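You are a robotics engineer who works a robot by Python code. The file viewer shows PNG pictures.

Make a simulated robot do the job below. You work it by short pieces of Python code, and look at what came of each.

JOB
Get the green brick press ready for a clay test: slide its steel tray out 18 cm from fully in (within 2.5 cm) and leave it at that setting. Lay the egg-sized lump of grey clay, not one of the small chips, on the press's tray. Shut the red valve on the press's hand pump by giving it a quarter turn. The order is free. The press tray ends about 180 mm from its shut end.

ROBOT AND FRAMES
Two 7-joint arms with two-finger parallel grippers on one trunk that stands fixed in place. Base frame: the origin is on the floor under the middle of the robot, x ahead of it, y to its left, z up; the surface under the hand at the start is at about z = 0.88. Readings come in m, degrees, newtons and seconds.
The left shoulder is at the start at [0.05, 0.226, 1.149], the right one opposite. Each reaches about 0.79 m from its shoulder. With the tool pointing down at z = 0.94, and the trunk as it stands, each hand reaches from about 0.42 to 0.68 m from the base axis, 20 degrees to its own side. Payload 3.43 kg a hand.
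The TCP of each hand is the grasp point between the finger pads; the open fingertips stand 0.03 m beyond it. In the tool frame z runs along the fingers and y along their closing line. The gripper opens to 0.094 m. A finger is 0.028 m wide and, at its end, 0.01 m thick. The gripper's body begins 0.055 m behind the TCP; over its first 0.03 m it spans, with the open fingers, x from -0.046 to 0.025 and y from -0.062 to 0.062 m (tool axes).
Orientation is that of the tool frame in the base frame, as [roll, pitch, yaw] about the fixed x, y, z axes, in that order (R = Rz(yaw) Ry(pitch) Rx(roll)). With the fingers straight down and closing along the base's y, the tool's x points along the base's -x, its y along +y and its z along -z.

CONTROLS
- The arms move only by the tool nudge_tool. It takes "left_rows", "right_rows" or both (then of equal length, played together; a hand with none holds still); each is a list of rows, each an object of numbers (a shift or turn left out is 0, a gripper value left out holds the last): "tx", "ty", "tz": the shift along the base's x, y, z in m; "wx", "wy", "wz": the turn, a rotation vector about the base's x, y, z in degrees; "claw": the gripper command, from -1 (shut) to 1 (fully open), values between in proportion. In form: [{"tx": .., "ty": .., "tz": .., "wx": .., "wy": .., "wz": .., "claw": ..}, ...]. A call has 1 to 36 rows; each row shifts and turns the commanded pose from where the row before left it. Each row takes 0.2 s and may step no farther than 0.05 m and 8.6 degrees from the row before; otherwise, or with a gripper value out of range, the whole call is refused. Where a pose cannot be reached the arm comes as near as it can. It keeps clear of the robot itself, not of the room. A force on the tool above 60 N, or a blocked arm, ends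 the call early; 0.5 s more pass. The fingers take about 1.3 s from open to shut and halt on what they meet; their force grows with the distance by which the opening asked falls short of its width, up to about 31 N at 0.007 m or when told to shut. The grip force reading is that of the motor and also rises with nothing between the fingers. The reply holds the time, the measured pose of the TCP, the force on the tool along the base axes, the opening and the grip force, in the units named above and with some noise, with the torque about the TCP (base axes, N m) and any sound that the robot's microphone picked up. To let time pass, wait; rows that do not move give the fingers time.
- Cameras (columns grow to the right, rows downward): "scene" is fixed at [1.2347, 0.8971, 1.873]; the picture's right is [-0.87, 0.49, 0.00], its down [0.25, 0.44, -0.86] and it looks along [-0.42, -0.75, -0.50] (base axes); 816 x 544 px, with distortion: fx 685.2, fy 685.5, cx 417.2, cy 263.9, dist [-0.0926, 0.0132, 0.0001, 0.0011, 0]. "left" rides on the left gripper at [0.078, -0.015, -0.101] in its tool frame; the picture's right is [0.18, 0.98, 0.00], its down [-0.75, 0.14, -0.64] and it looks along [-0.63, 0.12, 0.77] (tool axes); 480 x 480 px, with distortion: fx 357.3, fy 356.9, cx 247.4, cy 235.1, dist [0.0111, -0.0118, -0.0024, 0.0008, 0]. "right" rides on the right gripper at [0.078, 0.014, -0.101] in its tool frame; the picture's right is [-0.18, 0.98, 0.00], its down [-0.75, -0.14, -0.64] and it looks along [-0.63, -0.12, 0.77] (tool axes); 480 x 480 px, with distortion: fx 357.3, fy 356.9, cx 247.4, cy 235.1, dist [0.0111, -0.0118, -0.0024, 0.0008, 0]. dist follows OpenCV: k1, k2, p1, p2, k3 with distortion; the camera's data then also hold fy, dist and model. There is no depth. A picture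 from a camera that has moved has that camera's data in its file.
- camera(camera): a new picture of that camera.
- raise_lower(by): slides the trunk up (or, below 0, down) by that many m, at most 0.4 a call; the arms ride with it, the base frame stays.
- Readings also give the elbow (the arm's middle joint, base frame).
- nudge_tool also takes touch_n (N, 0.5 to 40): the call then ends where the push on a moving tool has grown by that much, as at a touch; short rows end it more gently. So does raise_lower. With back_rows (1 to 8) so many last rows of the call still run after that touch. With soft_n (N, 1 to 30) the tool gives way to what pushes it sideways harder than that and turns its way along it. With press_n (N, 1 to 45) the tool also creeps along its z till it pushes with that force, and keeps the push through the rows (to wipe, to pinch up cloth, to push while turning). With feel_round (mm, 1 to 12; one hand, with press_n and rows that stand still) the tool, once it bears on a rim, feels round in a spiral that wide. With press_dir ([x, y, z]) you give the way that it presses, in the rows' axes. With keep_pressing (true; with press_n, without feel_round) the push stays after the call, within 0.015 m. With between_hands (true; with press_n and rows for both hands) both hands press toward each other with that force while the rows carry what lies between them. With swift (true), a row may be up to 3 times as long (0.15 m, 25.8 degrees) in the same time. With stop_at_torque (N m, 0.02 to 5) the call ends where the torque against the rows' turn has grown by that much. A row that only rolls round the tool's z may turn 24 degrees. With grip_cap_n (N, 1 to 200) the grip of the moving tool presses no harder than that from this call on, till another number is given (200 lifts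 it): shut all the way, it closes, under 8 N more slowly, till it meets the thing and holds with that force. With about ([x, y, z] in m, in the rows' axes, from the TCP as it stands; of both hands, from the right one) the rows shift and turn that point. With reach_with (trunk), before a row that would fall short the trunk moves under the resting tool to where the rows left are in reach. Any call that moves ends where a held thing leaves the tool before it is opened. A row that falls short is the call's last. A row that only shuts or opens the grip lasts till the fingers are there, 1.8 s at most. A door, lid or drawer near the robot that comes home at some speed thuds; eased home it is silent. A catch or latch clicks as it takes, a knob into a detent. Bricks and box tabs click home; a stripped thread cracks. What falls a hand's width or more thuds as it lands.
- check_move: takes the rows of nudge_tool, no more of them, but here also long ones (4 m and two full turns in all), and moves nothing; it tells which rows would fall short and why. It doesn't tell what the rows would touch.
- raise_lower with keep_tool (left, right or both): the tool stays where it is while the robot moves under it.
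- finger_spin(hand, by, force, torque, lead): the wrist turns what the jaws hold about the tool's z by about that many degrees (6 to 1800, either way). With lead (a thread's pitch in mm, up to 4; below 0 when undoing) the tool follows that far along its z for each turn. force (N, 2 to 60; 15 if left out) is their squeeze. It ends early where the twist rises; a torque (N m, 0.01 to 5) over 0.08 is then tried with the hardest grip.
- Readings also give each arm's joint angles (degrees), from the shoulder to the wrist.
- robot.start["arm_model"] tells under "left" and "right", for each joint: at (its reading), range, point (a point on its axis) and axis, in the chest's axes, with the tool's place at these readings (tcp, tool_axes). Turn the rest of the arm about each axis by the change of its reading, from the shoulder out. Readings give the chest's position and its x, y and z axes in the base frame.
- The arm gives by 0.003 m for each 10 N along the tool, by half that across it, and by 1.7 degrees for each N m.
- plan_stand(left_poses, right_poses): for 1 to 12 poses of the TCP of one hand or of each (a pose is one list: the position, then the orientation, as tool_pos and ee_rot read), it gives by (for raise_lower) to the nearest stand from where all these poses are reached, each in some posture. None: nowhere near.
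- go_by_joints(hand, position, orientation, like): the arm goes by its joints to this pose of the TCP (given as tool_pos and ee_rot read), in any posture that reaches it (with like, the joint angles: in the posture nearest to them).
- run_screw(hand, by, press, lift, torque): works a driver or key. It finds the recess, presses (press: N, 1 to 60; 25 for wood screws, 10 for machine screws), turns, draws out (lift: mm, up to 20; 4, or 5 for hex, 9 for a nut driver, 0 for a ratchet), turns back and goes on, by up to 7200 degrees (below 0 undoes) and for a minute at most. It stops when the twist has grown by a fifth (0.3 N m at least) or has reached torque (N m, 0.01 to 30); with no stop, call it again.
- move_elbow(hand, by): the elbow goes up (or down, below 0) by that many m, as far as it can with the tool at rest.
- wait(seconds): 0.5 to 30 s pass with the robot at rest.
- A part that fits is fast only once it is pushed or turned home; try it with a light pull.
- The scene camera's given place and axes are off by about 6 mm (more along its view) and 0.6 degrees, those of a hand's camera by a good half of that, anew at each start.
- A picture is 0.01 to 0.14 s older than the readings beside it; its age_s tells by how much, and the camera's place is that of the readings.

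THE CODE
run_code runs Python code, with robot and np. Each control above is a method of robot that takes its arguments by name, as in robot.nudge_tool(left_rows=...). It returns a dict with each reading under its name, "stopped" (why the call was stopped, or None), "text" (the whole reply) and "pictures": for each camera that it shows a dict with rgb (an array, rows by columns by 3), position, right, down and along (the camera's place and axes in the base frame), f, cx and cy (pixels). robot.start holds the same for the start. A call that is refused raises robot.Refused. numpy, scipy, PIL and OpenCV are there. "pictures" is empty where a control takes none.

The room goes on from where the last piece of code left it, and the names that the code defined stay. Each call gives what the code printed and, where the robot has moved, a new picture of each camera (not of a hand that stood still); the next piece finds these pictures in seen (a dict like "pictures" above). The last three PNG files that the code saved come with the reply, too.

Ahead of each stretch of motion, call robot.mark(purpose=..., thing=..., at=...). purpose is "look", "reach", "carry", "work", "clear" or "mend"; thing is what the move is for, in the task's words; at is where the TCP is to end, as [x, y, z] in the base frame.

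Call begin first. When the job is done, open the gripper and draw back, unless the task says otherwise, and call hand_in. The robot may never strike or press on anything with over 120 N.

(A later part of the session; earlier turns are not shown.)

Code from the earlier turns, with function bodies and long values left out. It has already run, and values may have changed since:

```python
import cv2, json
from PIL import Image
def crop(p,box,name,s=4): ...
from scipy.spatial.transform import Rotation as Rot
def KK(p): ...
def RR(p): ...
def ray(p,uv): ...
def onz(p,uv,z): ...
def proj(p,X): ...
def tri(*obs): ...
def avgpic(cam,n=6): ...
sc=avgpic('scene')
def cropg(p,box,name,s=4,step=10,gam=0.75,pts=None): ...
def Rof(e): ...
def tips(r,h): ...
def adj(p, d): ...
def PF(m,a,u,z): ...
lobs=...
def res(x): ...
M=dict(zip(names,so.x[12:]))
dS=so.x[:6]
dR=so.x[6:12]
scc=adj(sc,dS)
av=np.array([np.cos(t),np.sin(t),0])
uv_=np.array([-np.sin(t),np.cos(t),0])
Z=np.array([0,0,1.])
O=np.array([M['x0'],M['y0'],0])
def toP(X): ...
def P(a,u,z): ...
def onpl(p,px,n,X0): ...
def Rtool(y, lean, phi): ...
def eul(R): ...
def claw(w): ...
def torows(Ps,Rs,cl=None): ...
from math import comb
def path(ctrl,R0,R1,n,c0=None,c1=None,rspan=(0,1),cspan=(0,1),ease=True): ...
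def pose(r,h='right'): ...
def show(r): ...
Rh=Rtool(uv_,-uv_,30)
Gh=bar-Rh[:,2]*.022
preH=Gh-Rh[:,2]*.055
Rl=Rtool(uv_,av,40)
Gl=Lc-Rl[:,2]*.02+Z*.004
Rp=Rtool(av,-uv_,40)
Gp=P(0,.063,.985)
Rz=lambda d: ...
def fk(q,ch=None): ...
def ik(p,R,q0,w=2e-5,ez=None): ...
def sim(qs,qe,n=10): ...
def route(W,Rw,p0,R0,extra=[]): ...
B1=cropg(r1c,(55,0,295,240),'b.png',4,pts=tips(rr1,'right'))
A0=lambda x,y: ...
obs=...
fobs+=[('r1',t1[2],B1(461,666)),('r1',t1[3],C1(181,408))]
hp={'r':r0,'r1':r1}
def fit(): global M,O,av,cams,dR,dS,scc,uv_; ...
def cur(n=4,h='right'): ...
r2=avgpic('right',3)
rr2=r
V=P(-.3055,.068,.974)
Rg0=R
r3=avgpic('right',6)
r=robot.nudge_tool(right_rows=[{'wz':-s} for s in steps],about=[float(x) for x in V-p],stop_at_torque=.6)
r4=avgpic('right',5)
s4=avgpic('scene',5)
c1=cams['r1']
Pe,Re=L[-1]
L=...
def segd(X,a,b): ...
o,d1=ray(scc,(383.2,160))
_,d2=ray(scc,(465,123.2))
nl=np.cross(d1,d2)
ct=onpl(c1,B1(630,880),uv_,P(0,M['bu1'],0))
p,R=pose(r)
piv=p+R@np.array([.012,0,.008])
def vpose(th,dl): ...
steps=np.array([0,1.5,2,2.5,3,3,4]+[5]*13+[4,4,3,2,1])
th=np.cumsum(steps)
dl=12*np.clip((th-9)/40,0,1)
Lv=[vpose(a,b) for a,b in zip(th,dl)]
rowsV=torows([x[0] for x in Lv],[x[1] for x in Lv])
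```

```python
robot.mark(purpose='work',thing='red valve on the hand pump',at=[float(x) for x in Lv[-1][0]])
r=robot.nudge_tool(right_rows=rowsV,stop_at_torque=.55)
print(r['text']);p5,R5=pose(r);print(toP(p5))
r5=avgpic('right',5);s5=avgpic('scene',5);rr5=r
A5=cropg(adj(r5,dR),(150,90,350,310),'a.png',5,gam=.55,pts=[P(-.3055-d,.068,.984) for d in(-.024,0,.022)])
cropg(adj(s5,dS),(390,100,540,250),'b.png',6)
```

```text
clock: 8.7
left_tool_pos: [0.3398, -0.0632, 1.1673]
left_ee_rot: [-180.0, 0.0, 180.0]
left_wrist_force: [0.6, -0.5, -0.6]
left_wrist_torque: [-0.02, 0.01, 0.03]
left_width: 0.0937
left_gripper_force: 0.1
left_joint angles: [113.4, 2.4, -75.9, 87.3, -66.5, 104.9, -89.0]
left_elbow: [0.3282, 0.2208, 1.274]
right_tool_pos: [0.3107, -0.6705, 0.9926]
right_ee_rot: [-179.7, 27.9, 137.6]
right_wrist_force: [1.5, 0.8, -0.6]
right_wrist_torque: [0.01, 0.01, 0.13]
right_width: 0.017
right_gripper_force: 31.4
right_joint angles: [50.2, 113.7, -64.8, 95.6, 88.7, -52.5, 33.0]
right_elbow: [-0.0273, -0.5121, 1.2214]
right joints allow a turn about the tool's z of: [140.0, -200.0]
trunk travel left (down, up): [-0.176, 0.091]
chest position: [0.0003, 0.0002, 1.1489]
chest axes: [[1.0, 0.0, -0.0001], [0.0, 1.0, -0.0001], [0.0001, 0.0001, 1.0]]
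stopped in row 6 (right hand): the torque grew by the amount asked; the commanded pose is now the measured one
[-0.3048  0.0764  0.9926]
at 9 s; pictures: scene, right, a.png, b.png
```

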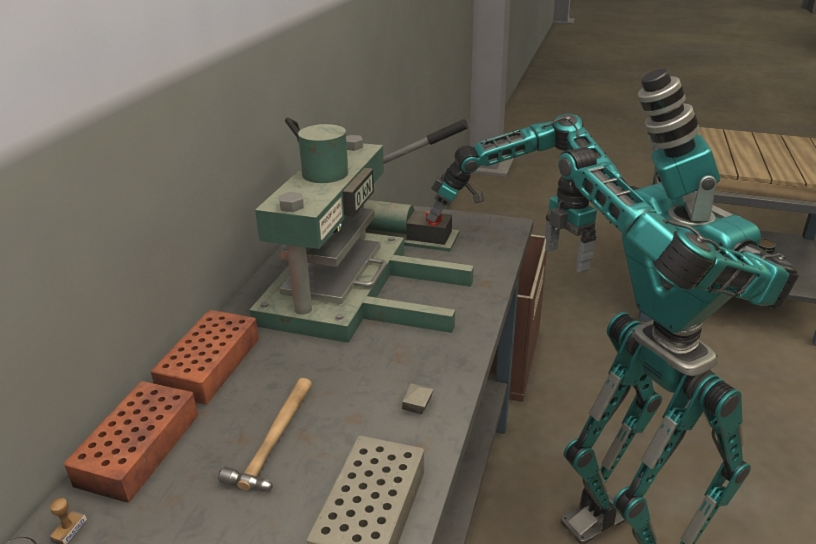

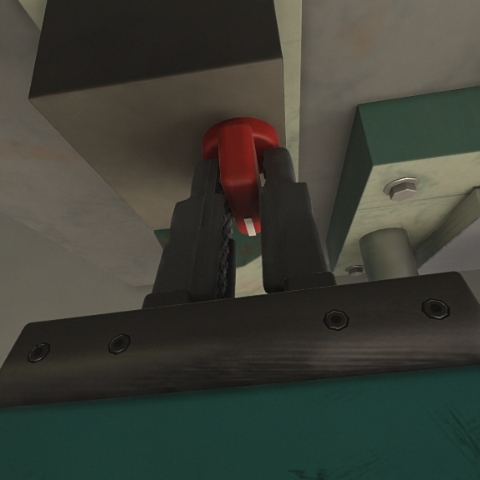

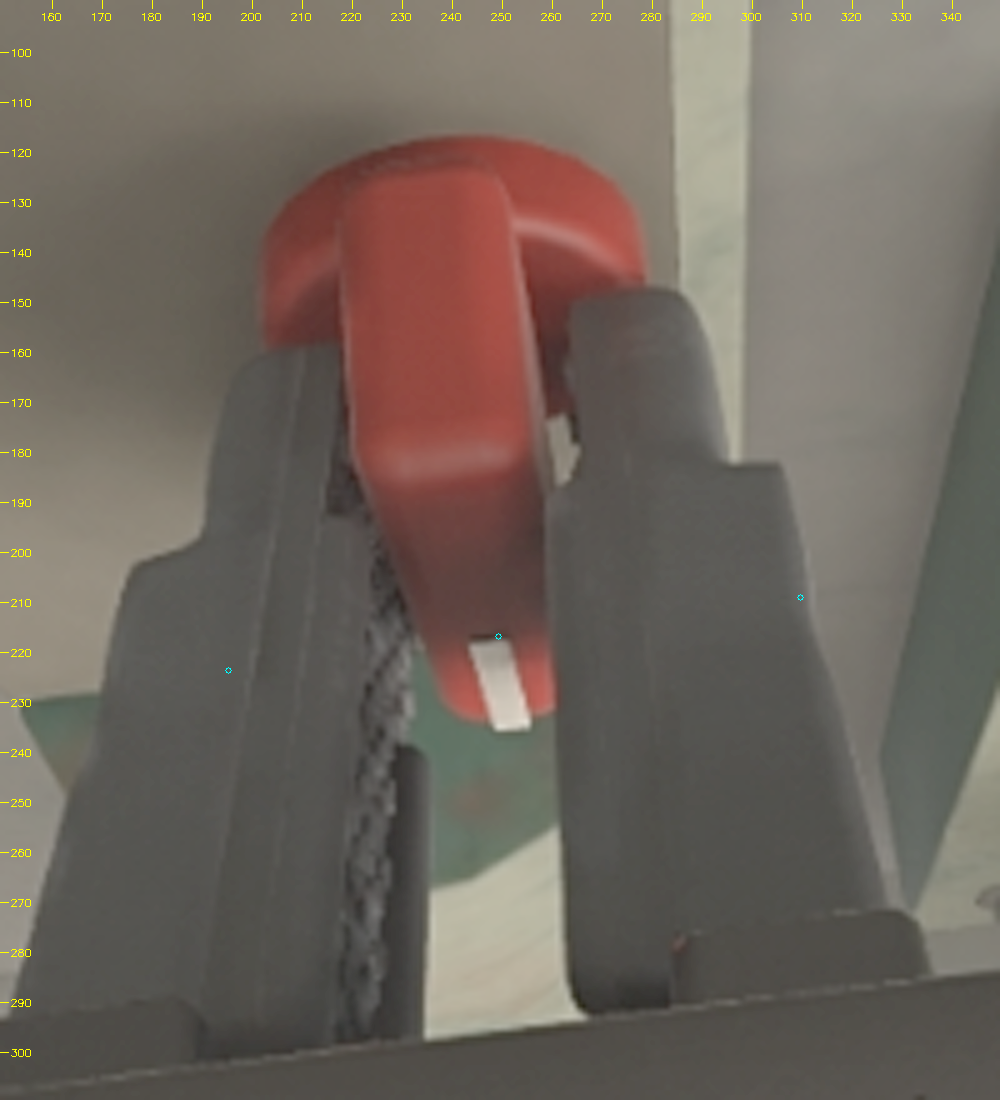

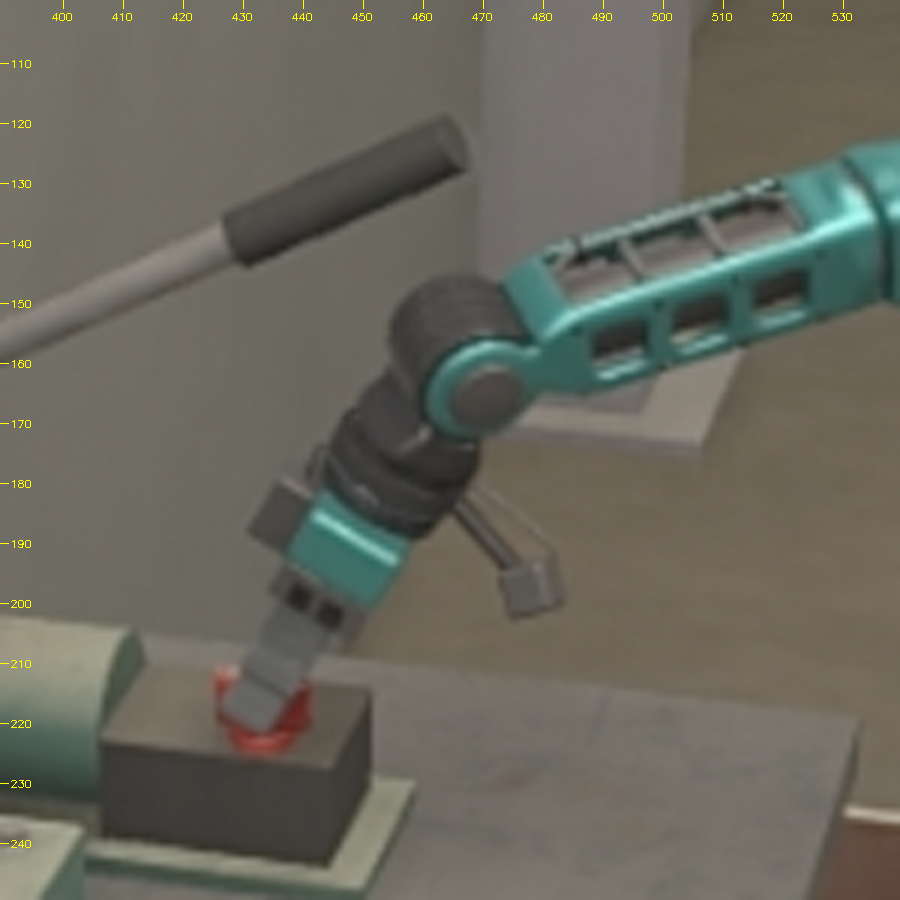

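```python
def topview(c,z,cen,half=.04,res=.0001):
    n=int(2*half/res);g=(np.arange(n)-n/2+.5)*res
    aa,uu=np.meshgrid(cen[0]-g,cen[1]+g)
    X=O+aa.reshape(-1,1)*av+uu.reshape(-1,1)*uv_+z*Z
    cc=(X-c['position'])@RR(c).T;x=cc[:,0]/cc[:,2];y=cc[:,1]/cc[:,2];k1,k2,p1,p2,_=c['dist'];r2_=x*x+y*y;f=1+k1*r2_+k2*r2_**2
    U=c['f']*(x*f+2*p1*x*y+p2*(r2_+2*x*x))+c['cx'];Vv=c['fy']*(y*f+p1*(r2_+2*y*y)+2*p2*x*y)+c['cy']
    im=cv2.remap(c['rgb'],U.reshape(n,n).astype(np.float32),Vv.reshape(n,n).astype(np.float32),cv2.INTER_CUBIC)
    return (255*(im/255.)**.6).astype(np.uint8)
ims=[topview(adj(c,dR),.983,(-.3055,.068),.035,.00014) for c in(r2,r3,r4,r5)]
for im in ims: cv2.line(im,(250,0),(250,500),(0,255,255),1)
Image.fromarray(np.vstack([np.hstack(ims[:2]),np.hstack(ims[2:])])).save('a.png')
cropg(r2,(190,105,300,190),'b.png',9,gam=.45)
cropg(sc,(314,190,348,245),'c.png',16,gam=1)
```

```text
at 9 s; pictures: a.png, b.png, c.png
```

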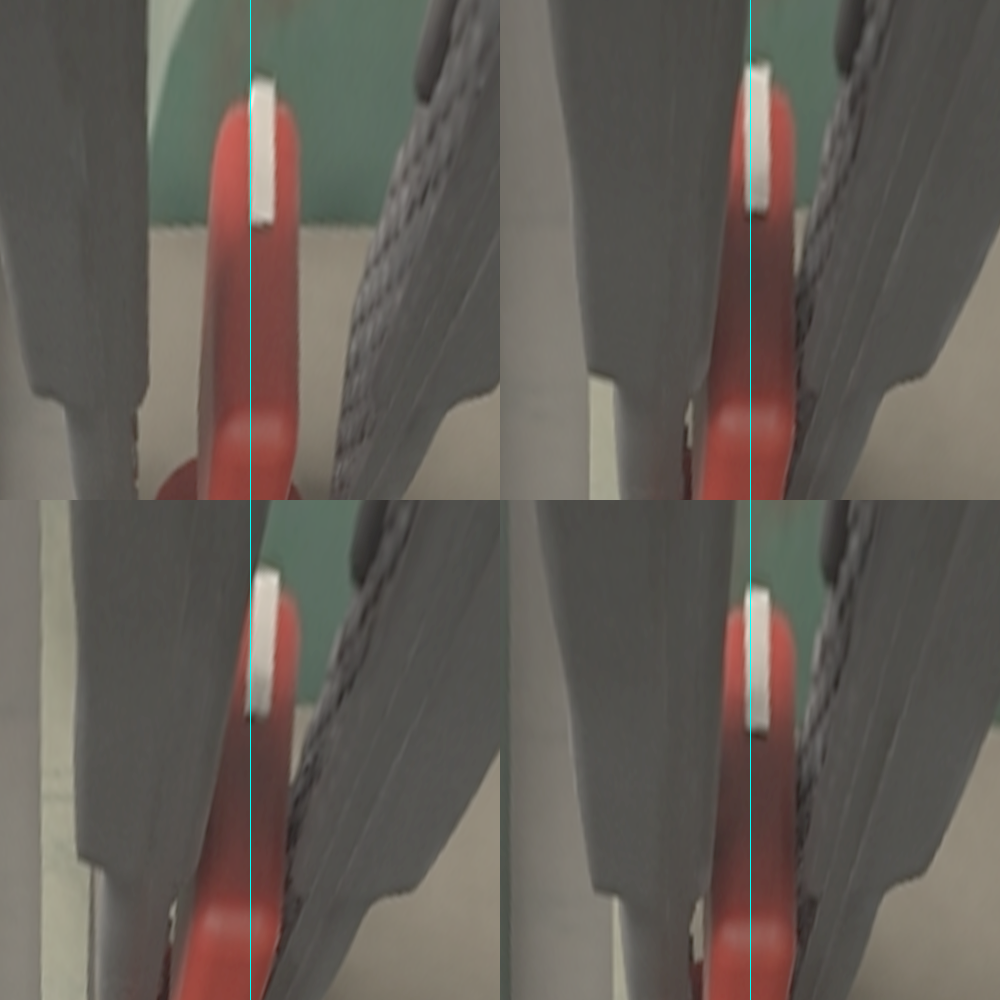

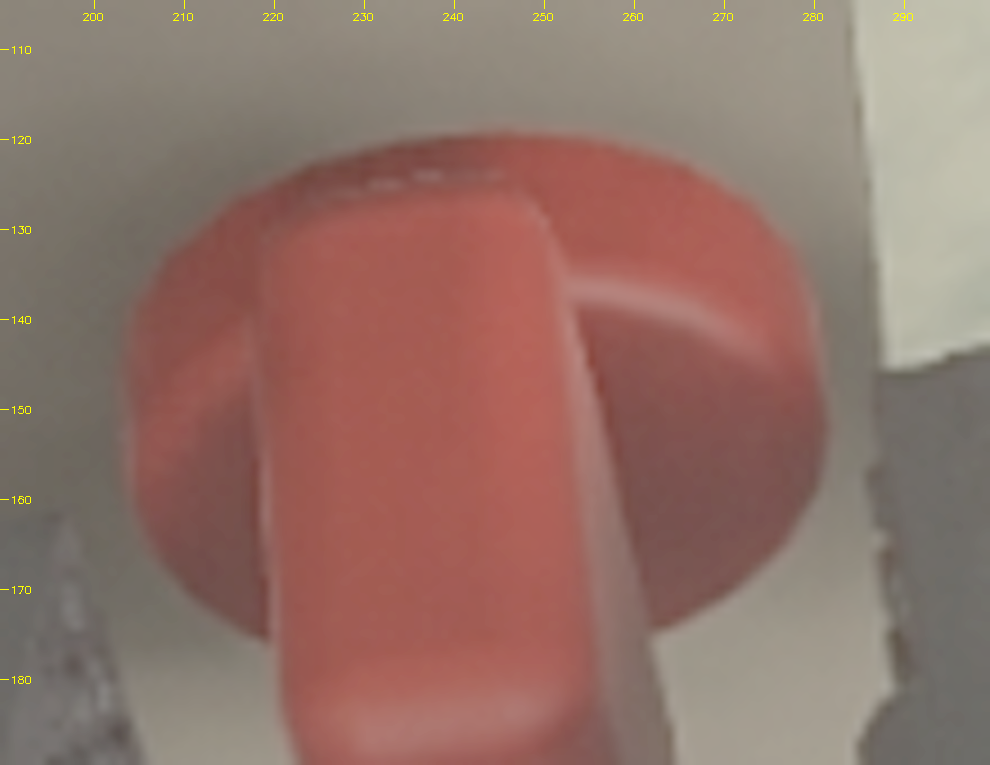

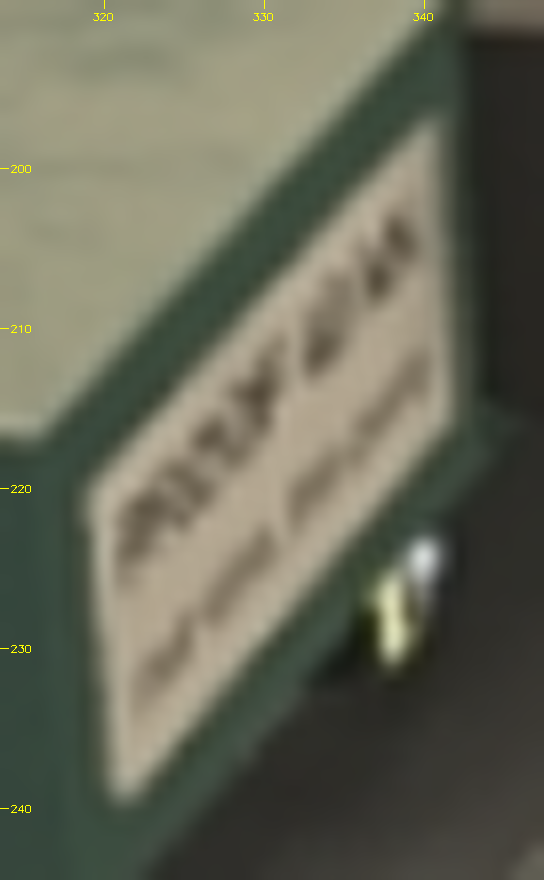

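```python
p,R=pose(r);V=P(-.3058,.067,.974)
robot.mark(purpose='work',thing='red valve on the hand pump',at=[float(x) for x in V+Rz(-93)@(p-V)])
steps=[2,3,3,3,3,3,3,3,3,2]
r=robot.nudge_tool(right_rows=[{'wz':-s} for s in steps],about=[float(x) for x in V-p],stop_at_torque=1.2)
print(r['text']);p,R=pose(r);print(Rot.from_matrix(R@Rg0.T).as_rotvec(degrees=True),toP(p))
r6=avgpic('right',5);rr6=r
cropg(adj(r6,dR),(150,90,350,310),'a.png',4,gam=.55)
im=topview(adj(r6,dR),.983,(-.3055,.068),.035,.00014);cv2.line(im,(250,0),(250,500),(0,255,255),1);Image.fromarray(im).save('b.png')
```

```text
clock: 11.4
left_tool_pos: [0.3392, -0.0636, 1.1676]
left_ee_rot: [-180.0, 0.0, 180.0]
left_wrist_force: [0.3, 0.4, 0.5]
left_wrist_torque: [0.02, 0.0, 0.03]
left_width: 0.0937
left_gripper_force: 0.1
left_joint angles: [113.4, 2.4, -75.9, 87.3, -66.5, 104.9, -89.0]
left_elbow: [0.3282, 0.2208, 1.274]
right_tool_pos: [0.312, -0.6695, 0.9929]
right_ee_rot: [180.0, 27.9, 110.1]
right_wrist_force: [-5.9, -3.1, 0.4]
right_wrist_torque: [0.14, -0.11, 0.65]
right_width: 0.017
right_gripper_force: 30.8
right_joint angles: [45.0, 108.8, -56.7, 96.3, 75.9, -66.5, 68.4]
right_elbow: [-0.001, -0.5182, 1.2143]
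right joints allow a turn about the tool's z of: [100.0, -240.0]
trunk travel left (down, up): [-0.176, 0.091]
chest position: [-0.0002, -0.0002, 1.1481]
chest axes: [[1.0, 0.0, 0.0007], [0.0, 1.0, 0.0004], [-0.0007, -0.0004, 1.0]]
[ -0.0479   0.0751 -24.8468] [-0.3032  0.0762  0.9929]
at 11 s; pictures: scene, right, a.png, b.png
```

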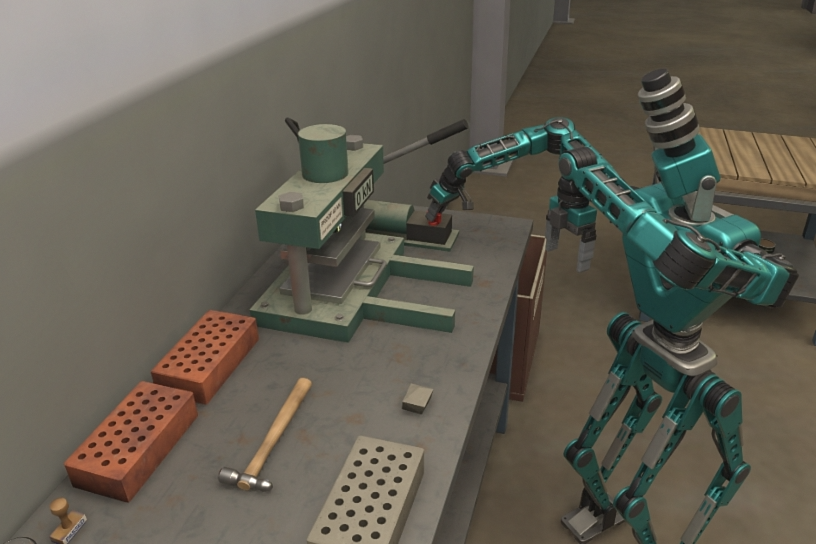

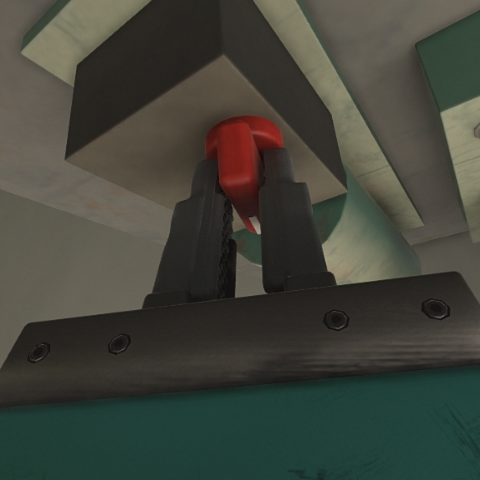

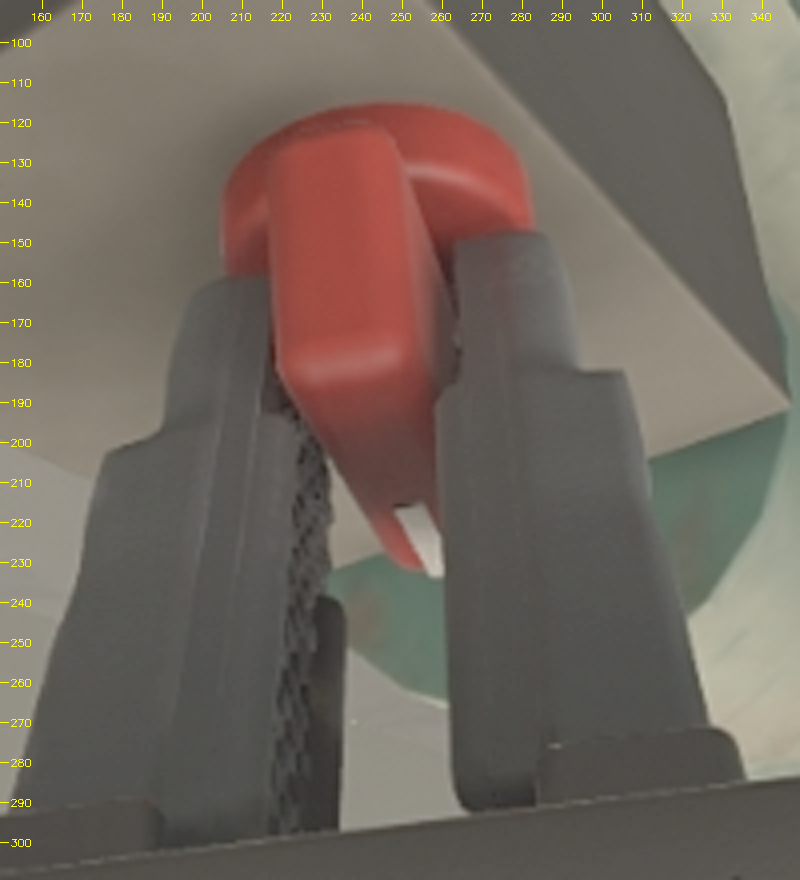

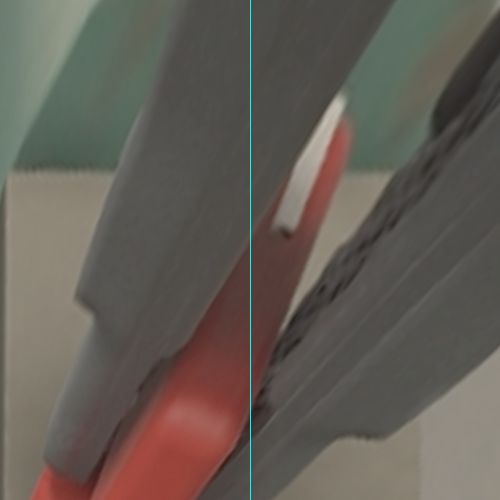

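```python
V=P(-.3062,.0672,.974)
steps=[2,3]+[4]*13+[3,3,2,2,1.5,1,1];print(sum(steps))
robot.mark(purpose='work',thing='red valve on the hand pump',at=[float(x) for x in V+Rz(-sum(steps))@(p-V)])
r=robot.nudge_tool(right_rows=[{'wz':-s} for s in steps],about=[float(x) for x in V-p],stop_at_torque=.55)
print(r['text']);p,R=pose(r);print(Rot.from_matrix(R@Rg0.T).as_rotvec(degrees=True),toP(p))
r7=avgpic('right',5);rr7=r
cropg(adj(r7,dR),(150,90,350,310),'a.png',4,gam=.55)
im=topview(adj(r7,dR),.983,(-.3055,.068),.035,.00014);cv2.line(im,(0,250),(500,250),(0,255,255),1);Image.fromarray(im).save('b.png')
```

```text
70.5
clock: 15.9
left_tool_pos: [0.3388, -0.0631, 1.1675]
left_ee_rot: [-180.0, 0.1, 180.0]
left_wrist_force: [0.2, -1.0, 1.1]
left_wrist_torque: [0.0, 0.02, 0.01]
left_width: 0.0937
left_gripper_force: 0.0
left_joint angles: [113.4, 2.4, -75.9, 87.3, -66.5, 104.9, -89.0]
left_elbow: [0.3282, 0.2208, 1.274]
right_tool_pos: [0.3189, -0.6708, 0.9927]
right_ee_rot: [-179.5, 27.9, 41.0]
right_wrist_force: [-17.7, 5.4, 0.6]
right_wrist_torque: [0.06, -0.22, 1.23]
right_width: 0.0176
right_gripper_force: 31.0
right_joint angles: [50.5, 79.5, -38.6, 69.0, 54.5, -114.1, 117.4]
right_elbow: [0.1118, -0.5226, 1.1174]
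right joints allow a turn about the tool's z of: [50.0, -290.0]
trunk travel left (down, up): [-0.176, 0.091]
chest position: [-0.0017, 0.0008, 1.1479]
chest axes: [[1.0, -0.0001, 0.0022], [0.0001, 1.0, -0.0007], [-0.0022, 0.0007, 1.0]]
[  0.0213   0.5946 -94.18  ] [-0.2993  0.0704  0.9927]
at 16 s; pictures: scene, right, a.png, b.png
```

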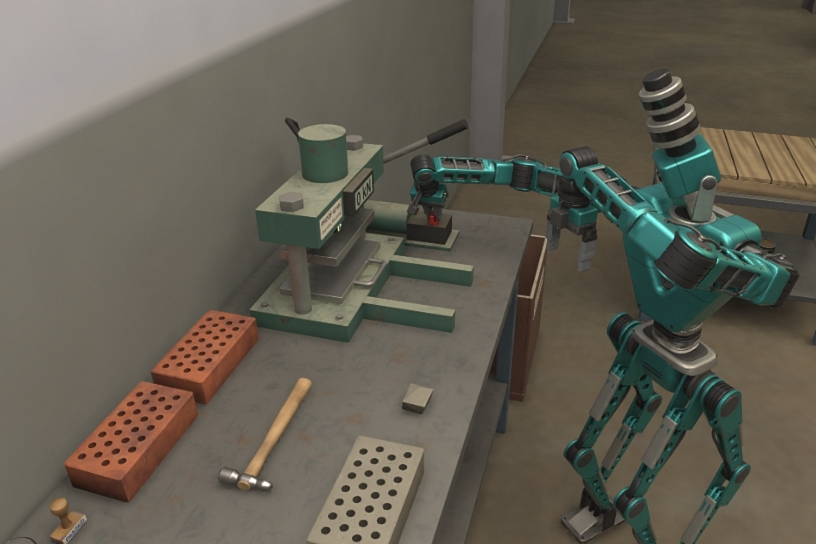

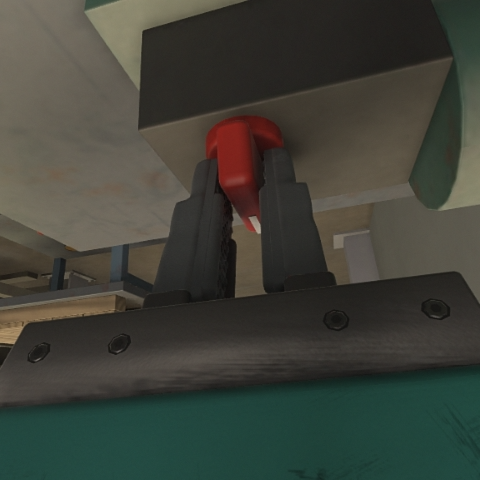

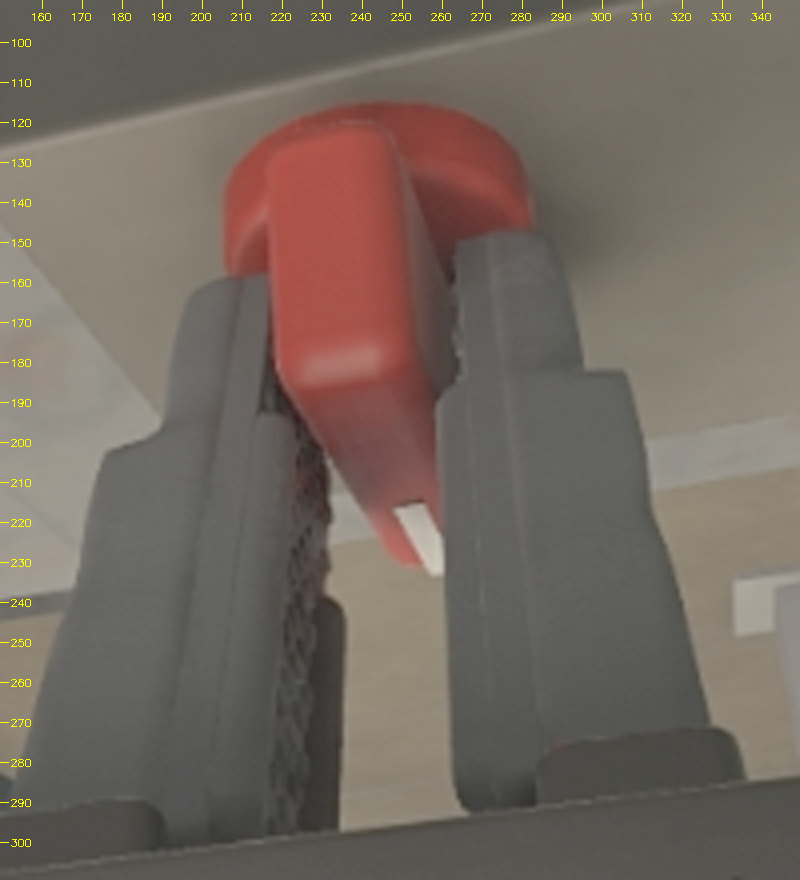

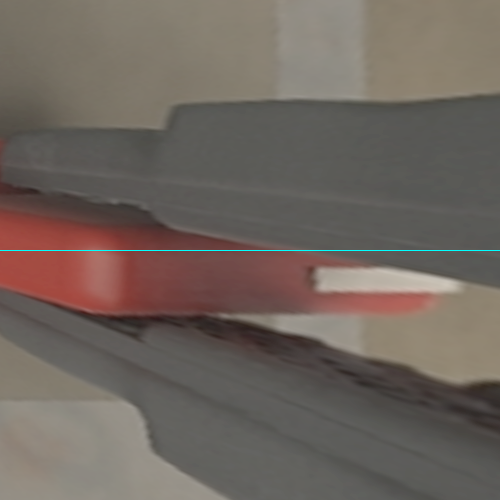

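```python
Rh=Rtool(uv_,-uv_,30);bar=P(0,M['hu'],M['hz']);Gh=bar-Rh[:,2]*.022;preH=Gh-Rh[:,2]*.045
def Rly(lean,yaw):
    # lean: horizontal vector (deg) the fingers lean toward; yaw: heading of tool x
    return Rot.from_rotvec(np.cross(-Z,np.radians(lean))).as_matrix()@Rof([180,0,yaw])
def bez(ctrl,s):
    ctrl=np.array(ctrl,float);k=len(ctrl)-1;tt=np.linspace(0,1,400)
    cu=sum(comb(k,i)*((1-tt)**(k-i)*tt**i)[:,None]*ctrl[i] for i in range(k+1))
    L=np.r_[0,np.cumsum(np.linalg.norm(np.diff(cu,axis=0),axis=1))]
    return np.column_stack([np.interp(s*L[-1],L,cu[:,j]) for j in range(3)])
def plan(p,R):
    p1=p+Z*.04+av*.025
    w=np.r_[0,.6,np.ones(21),.8,.55,.25];s=np.cumsum(w)/w.sum()
    Ps_=[p,p+(p1-p)*.2,p+(p1-p)*.6]+list(bez([p1,p1+Z*.03+av*.03,P(-.1,.1,1.06),preH-Rh[:,2]*.04,preH],s))
    y0=eul(R)[2];l0_=-28*np.array([np.cos(np.radians(y0)),np.sin(np.radians(y0)),0])
    Rs_=[R]*4+[Rly(l0_*(1-x)-30*uv_*x,y0+(M['th']+180-y0)*x) for x in s[1:]]
    return torows(Ps_,Rs_)
rows=plan(p,R);print(len(rows),max(np.linalg.norm([x['wx'],x['wy'],x['wz']]) for x in rows))
ck=robot.check_move(right_rows=rows+torows([preH,Gh,Gh+uv_*.18,Gh+uv_*.2+Z*.06,Gl-Rl[:,2]*.08,Gl],[Rh,Rh,Rh,Rh,Rl,Rl]))['text'];print(ck)
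if ck.startswith('every'):
    robot.mark(purpose='clear',thing='red valve on the hand pump',at=[float(x) for x in p])
    r=robot.nudge_tool(right_rows=[{'claw':claw(.038)}]);show(r)
    p,R=pose(r);r8=avgpic('right',3);rr8=r
    robot.mark(purpose='reach',thing="handle of the press's tray",at=[float(x) for x in Gh])
    r=robot.nudge_tool(right_rows=plan(p,R));show(r)
    r9=avgpic('right',5);rr9=r
    im=topview(adj(r8,dR),.983,(-.3055,.068),.035,.00014);cv2.line(im,(0,250),(500,250),(0,255,255),1);Image.fromarray(im).save('b.png')
    A9=cropg(adj(r9,dR),(0,0,480,320),'a.png',2,step=20,gam=.6,pts=list(tips(r,'right'))+[P(a,M['hu'],M['hz']) for a in(-.05,0,.05)]+[P(a,M['tf'],M['ztr']) for a in(-.05,0,.05)])
```

```text
28 7.836319695532711
every row is in reach
stopped None
  clock 17.6
  right_tool_pos [0.3188, -0.6706, 0.9928]
  right_ee_rot [-179.9, 28.0, 41.9]
  right_wrist_force [0.4, 0.7, 0.8]
  right_mean force [-0.34, 0.05, -0.34]
  right_wrist_torque [-0.02, -0.04, 0.03]
  right_width 0.0377
  right_gripper_force 0.1
  right_joint angles [49.5, 80.6, -38.5, 70.5, 55.5, -113.4, 117.5]
  right_elbow [0.1064, -0.5227, 1.1209]
  right hand out of reach, approached as far as the arm can row 1 (row 1: joint 6 at its end (1 is at the shoulder); short by 0.0 m and 3.0 degrees)
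  right joints allow a turn about the tool's z of [50.0, -290.0]
  chest position [0.0014, -0.0007, 1.1484]
  press frame [-0.2992  0.0706  0.9928]
stopped None
  clock 23.6
  right_tool_pos [0.5634, -0.4833, 0.9962]
  right_ee_rot [-149.9, -0.2, -134.9]
  right_wrist_force [0.6, -0.1, 0.5]
  right_wrist_torque [-0.04, 0.03, -0.01]
  right_width 0.0377
  right_gripper_force 0.1
  right_joint angles [91.8, 62.1, -89.9, 79.4, 63.5, -78.2, -25.5]
  right_elbow [0.2121, -0.4849, 1.1516]
  right joints allow a turn about the tool's z of [200.0, -150.0]
  chest position [-0.0003, -0.0011, 1.1474]
  press frame [0.0061 0.0293 0.9962]
at 24 s; pictures: scene, right, b.png, a.png
```

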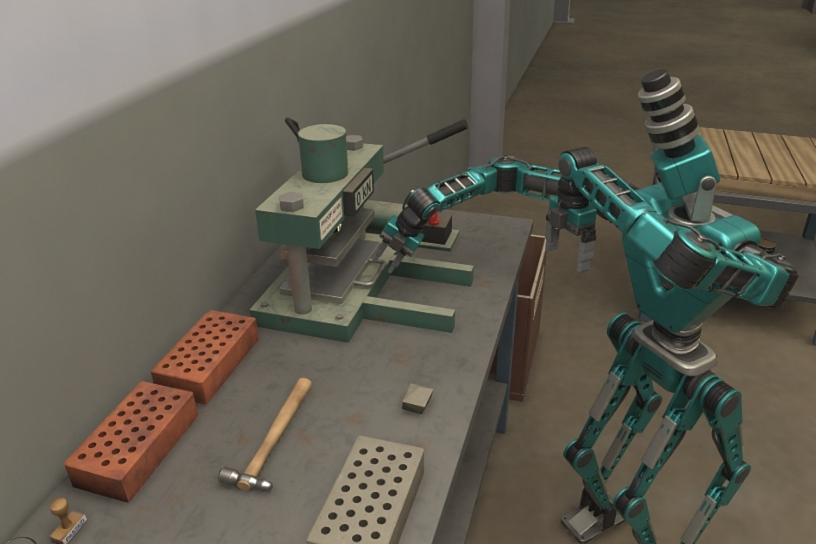

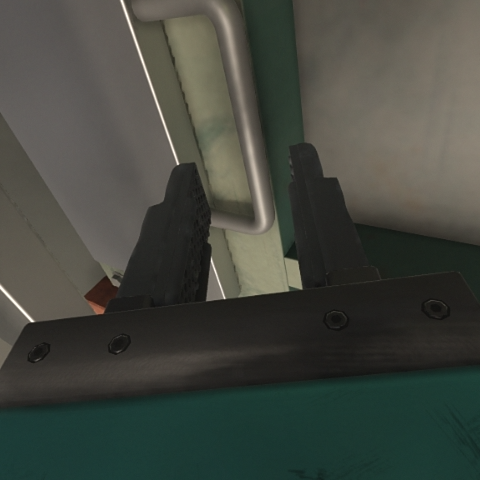

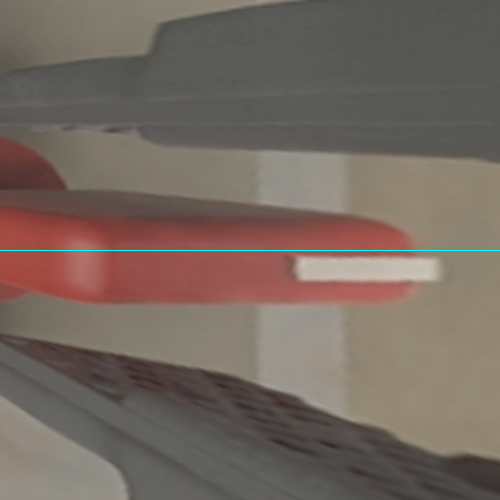

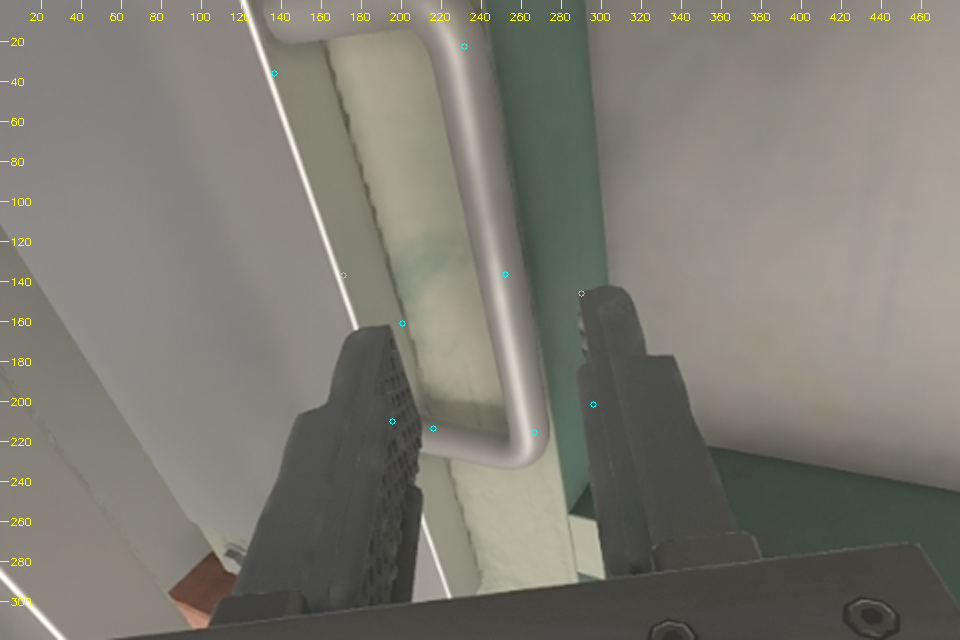

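```python
A9=cropg(adj(r9,dR),(110,0,330,170),'a.png',5,gam=.6)
B9=cropg(adj(r9,dR),(160,130,340,310),'b.png',6,gam=.6)
s9=avgpic('scene',5)
C9=cropg(adj(s9,dS),(340,195,460,305),'c.png',8,pts=tips(r,'right'))
```

```text
at 24 s; pictures: a.png, b.png, c.png
```

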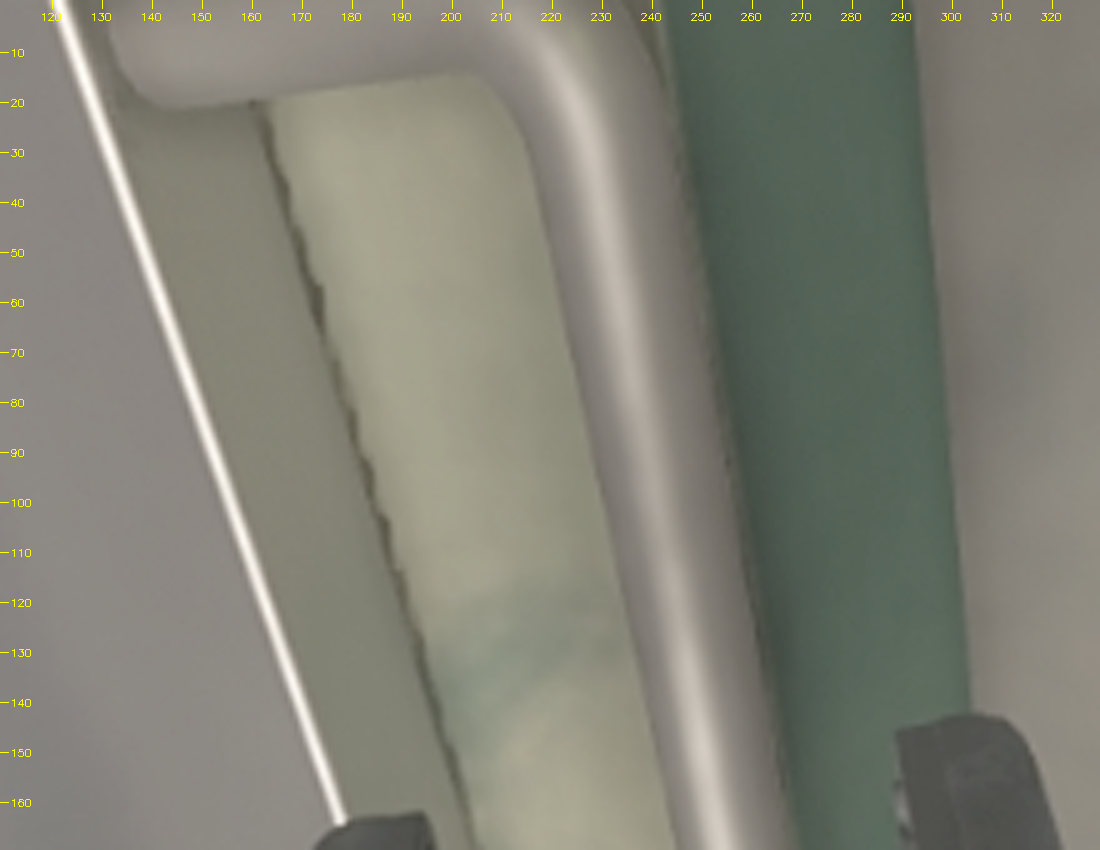

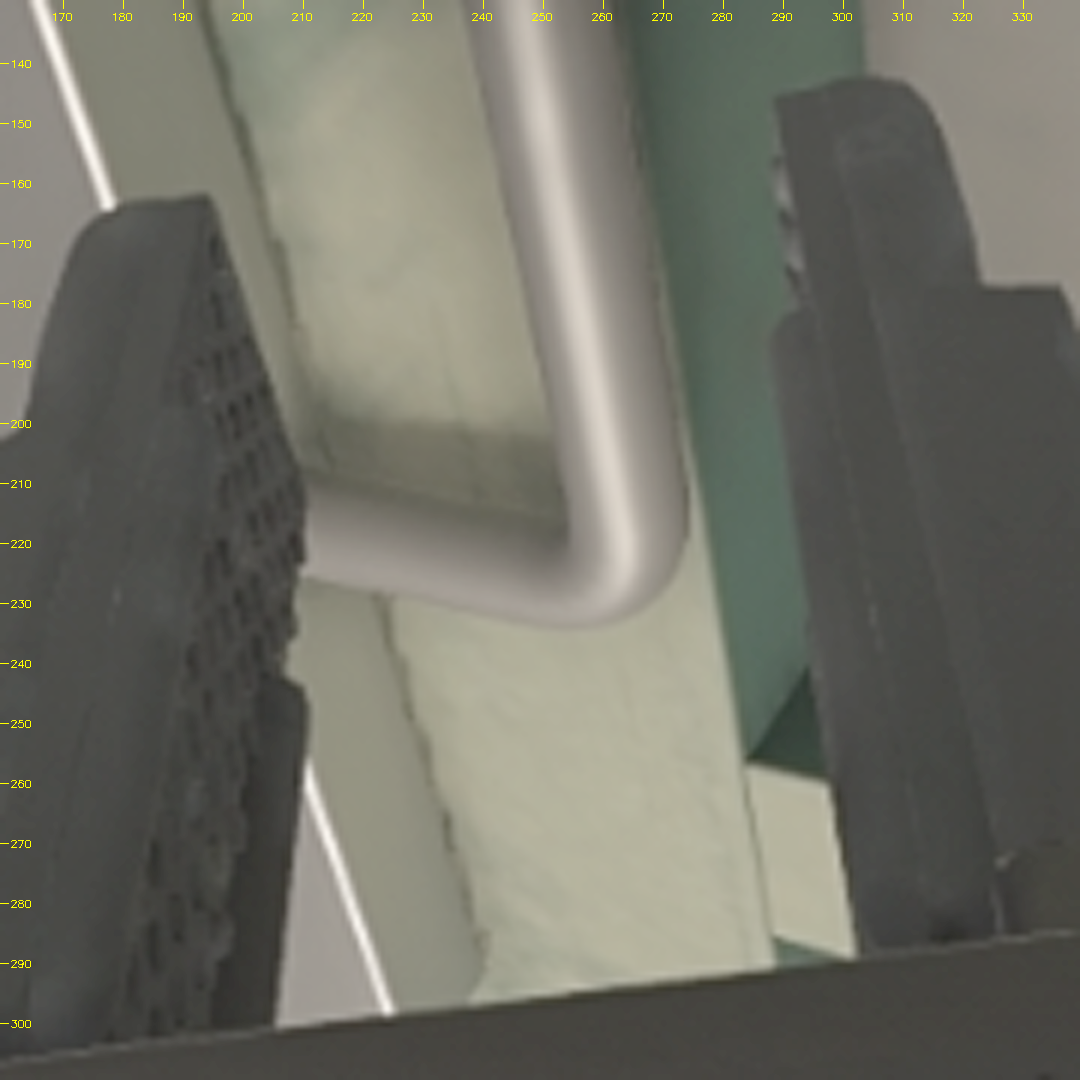

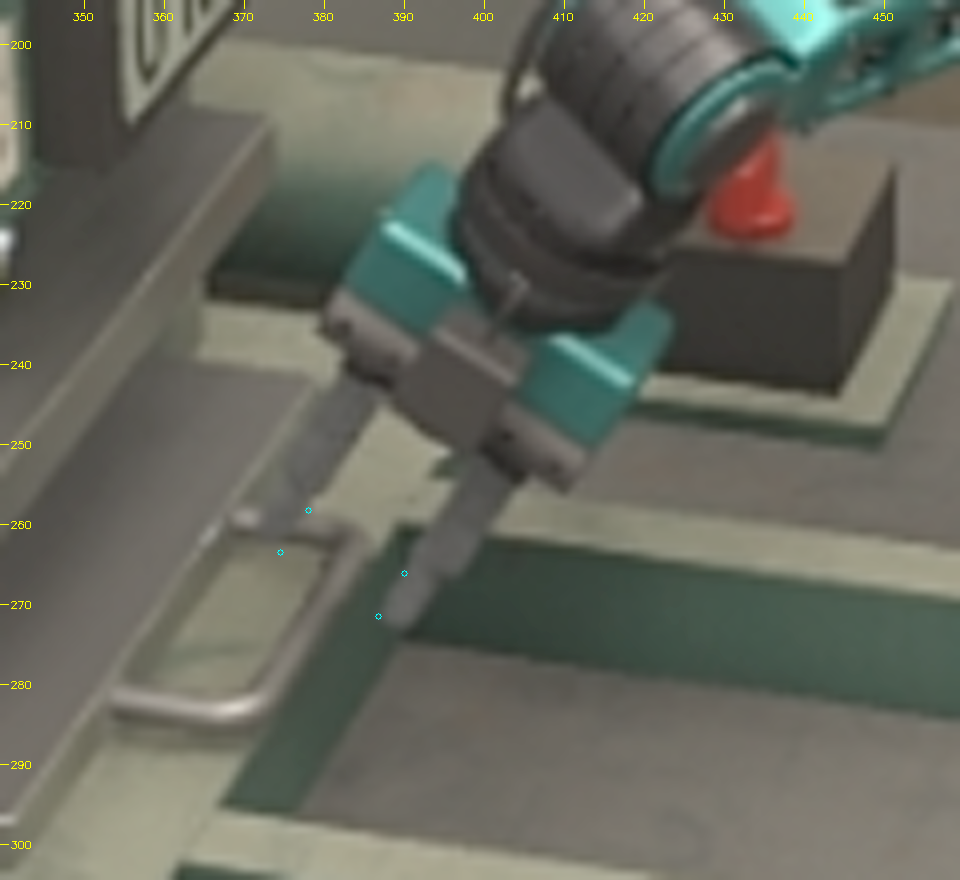

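```python
hp['r9']=r9;hp['r2']=r2
obs+=[('r9','ri,0,zb',B9(744,761)),('r9','ro,0,zb',B9(772,935)),('r2','ba1,bu0,bz',(32.5,107)),('r2','-W,0,zt',(364,100.5))]
lobs+=[('r9','-hw,hu,hz','hw,hu,hz',A9(617,200)),('r9','-hw,hu,hz','hw,hu,hz',A9(690,600)),('r9','-hw,hu,hz','hw,hu,hz',B9(613,400)),
('r9','-hw,tf,ztr','hw,tf,ztr',A9(94,100)),('r9','-hw,tf,ztr','hw,tf,ztr',A9(340,820)),('r9','-hw,tf,ztr','tw,tf,ztr',B9(388,1010)),
('r9','-hw,tf+.001,zb','hw,tf+.001,zb',A9(290,200)),('r9','-hw,tf+.001,zb','hw,tf+.001,zb',A9(438,700)),('r9','-hw,tf+.001,zb','tw,tf+.001,zb',B9(447,800)),
('r9','-hw,0,zt','hw,0,zt',A9(920,100)),('r9','-hw,0,zt','hw,0,zt',A9(970,690)),('r9','-hw,0,zb','hw,0,zb',A9(664,30)),('r9','-hw,0,zb','ri,0,zb',B9(717,600)),('r9','hw,hu,hz','hw,tf,hz',B9(430,556))]
t9=tips(rr9,'right');fobs+=[('r9',t9[2],B9(209,194)),('r9',t9[3],B9(774,97)),('s',t9[1]+pose(rr9)[1][:,1]*.005,C9(394,625))]
fit()
c9=cams['r9'];c9n=adj(r9,dR);print(toP(c9['position'])-toP(c9n['position']))
bar=P(0,M['hu'],M['hz']);p,R=pose(r);print('bar in tool',R.T@(bar-p))
o,d1=ray(c9,A9(624,600));_,d2=ray(c9,A9(756,600))
for d in(d1,d2):
    n=np.cross(d,av);print((bar-o)@n/np.linalg.norm(n))
```

```text
{'x0': 0.5807, 'y0': -0.5082, 'th': 45.2054, 'zt': 0.8789, 'zb': 0.9276, 'W': 0.2302, 'Dp': 0.2598, 'ri': 0.0949, 'ro': 0.1248, 'L': 0.2296, 'tw': 0.1486, 'tf': -0.048, 'tb': -0.2146, 'ztr': 0.9483, 'hw': 0.0603, 'hu': 0.0005, 'hz': 0.9406, 'pf': -0.055, 'pb': -0.2016, 'pz1': 1.0574, 'pz0': 1.0366, 'cw': 0.2314, 'cf': -0.0564, 'cb': -0.2055, 'cz1': 1.2082, 'cz0': 1.1296, 'dw': 0.0748, 'df': -0.0324, 'dz1': 1.2029, 'dz0': 1.1373, 'pa0': -0.2704, 'pa1': -0.39, 'pu': 0.1308, 'pz': 0.8905, 'ba0': -0.2858, 'ba1': -0.3752, 'bu0': 0.1098, 'bu1': -0.009, 'bz': 0.9476} [-0.0021  0.001  -0.004   0.0026  0.0087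  0.0001] [-0.0001  0.0002 -0.0054  0.0023 -0.0045  0.0014] 0.7816455301437499 5.180241521631103
[ 0.      0.0001 -0.0002]
bar in tool [0.0052 0.0026 0.0627]
-0.006219469671958604
0.00628629667471497
at 24 s; pictures: none, as the robot has not moved
```

```python
Rh=Rtool(uv_,-uv_,30);Gh=bar-Rh[:,2]*.0215
robot.mark(purpose='reach',thing="handle of the press's tray",at=[float(x) for x in Gh])
rows=path([p,Gh-Rh[:,2]*.02,Gh],R,Rh,5,claw(.038),claw(.03))
r=robot.nudge_tool(right_rows=rows);show(r)
if np.linalg.norm(r['right_wrist_force'])<5 and np.linalg.norm(pose(r)[0]-Gh)<.003:
    r=robot.nudge_tool(right_rows=[{'claw':-1}]);show(r)
print(toP(Gh))
r10=avgpic('right',4);rr10=r;s10=avgpic('scene',4)
cropg(adj(r10,dR),(130,40,370,300),'a.png',4,gam=.6)
cropg(adj(s10,dS),(340,225,430,305),'c.png',10)
```

```text
stopped None
  clock 24.9
  right_tool_pos [0.5726, -0.502, 0.9604]
  right_ee_rot [-149.8, 0.3, -135.0]
  right_wrist_force [0.1, -0.1, 0.1]
  right_wrist_torque [0.04, -0.02, -0.02]
  right_width 0.0306
  right_gripper_force 0.0
  right_joint angles [87.3, 61.4, -90.3, 74.6, 62.8, -71.9, -26.8]
  right_elbow [0.2107, -0.4814, 1.1383]
  right joints allow a turn about the tool's z of [200.0, -150.0]
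  chest position [-0.0002, -0.0011, 1.1474]
  press frame [-0.0013  0.0101  0.9604]
stopped None
  clock 25.7
  right_tool_pos [0.5717, -0.5026, 0.9597]
  right_ee_rot [-149.8, 0.0, -134.6]
  right_wrist_force [-0.3, -0.2, -0.1]
  right_mean force [-0.18, -0.21, 0.03]
  right_wrist_torque [-0.1, 0.08, 0.21]
  right_width 0.0117
  right_gripper_force 31.0
  right_joint angles [87.3, 61.2, -90.3, 74.3, 62.9, -71.8, -27.3]
  right_elbow [0.2139, -0.484, 1.1407]
  right joints allow a turn about the tool's z of [200.0, -150.0]
  chest position [-0.0003, -0.0011, 1.1474]
  press frame [-0.0024  0.0103  0.9597]
[-0.      0.0113  0.9593]
at 26 s; pictures: scene, right, a.png, c.png
```

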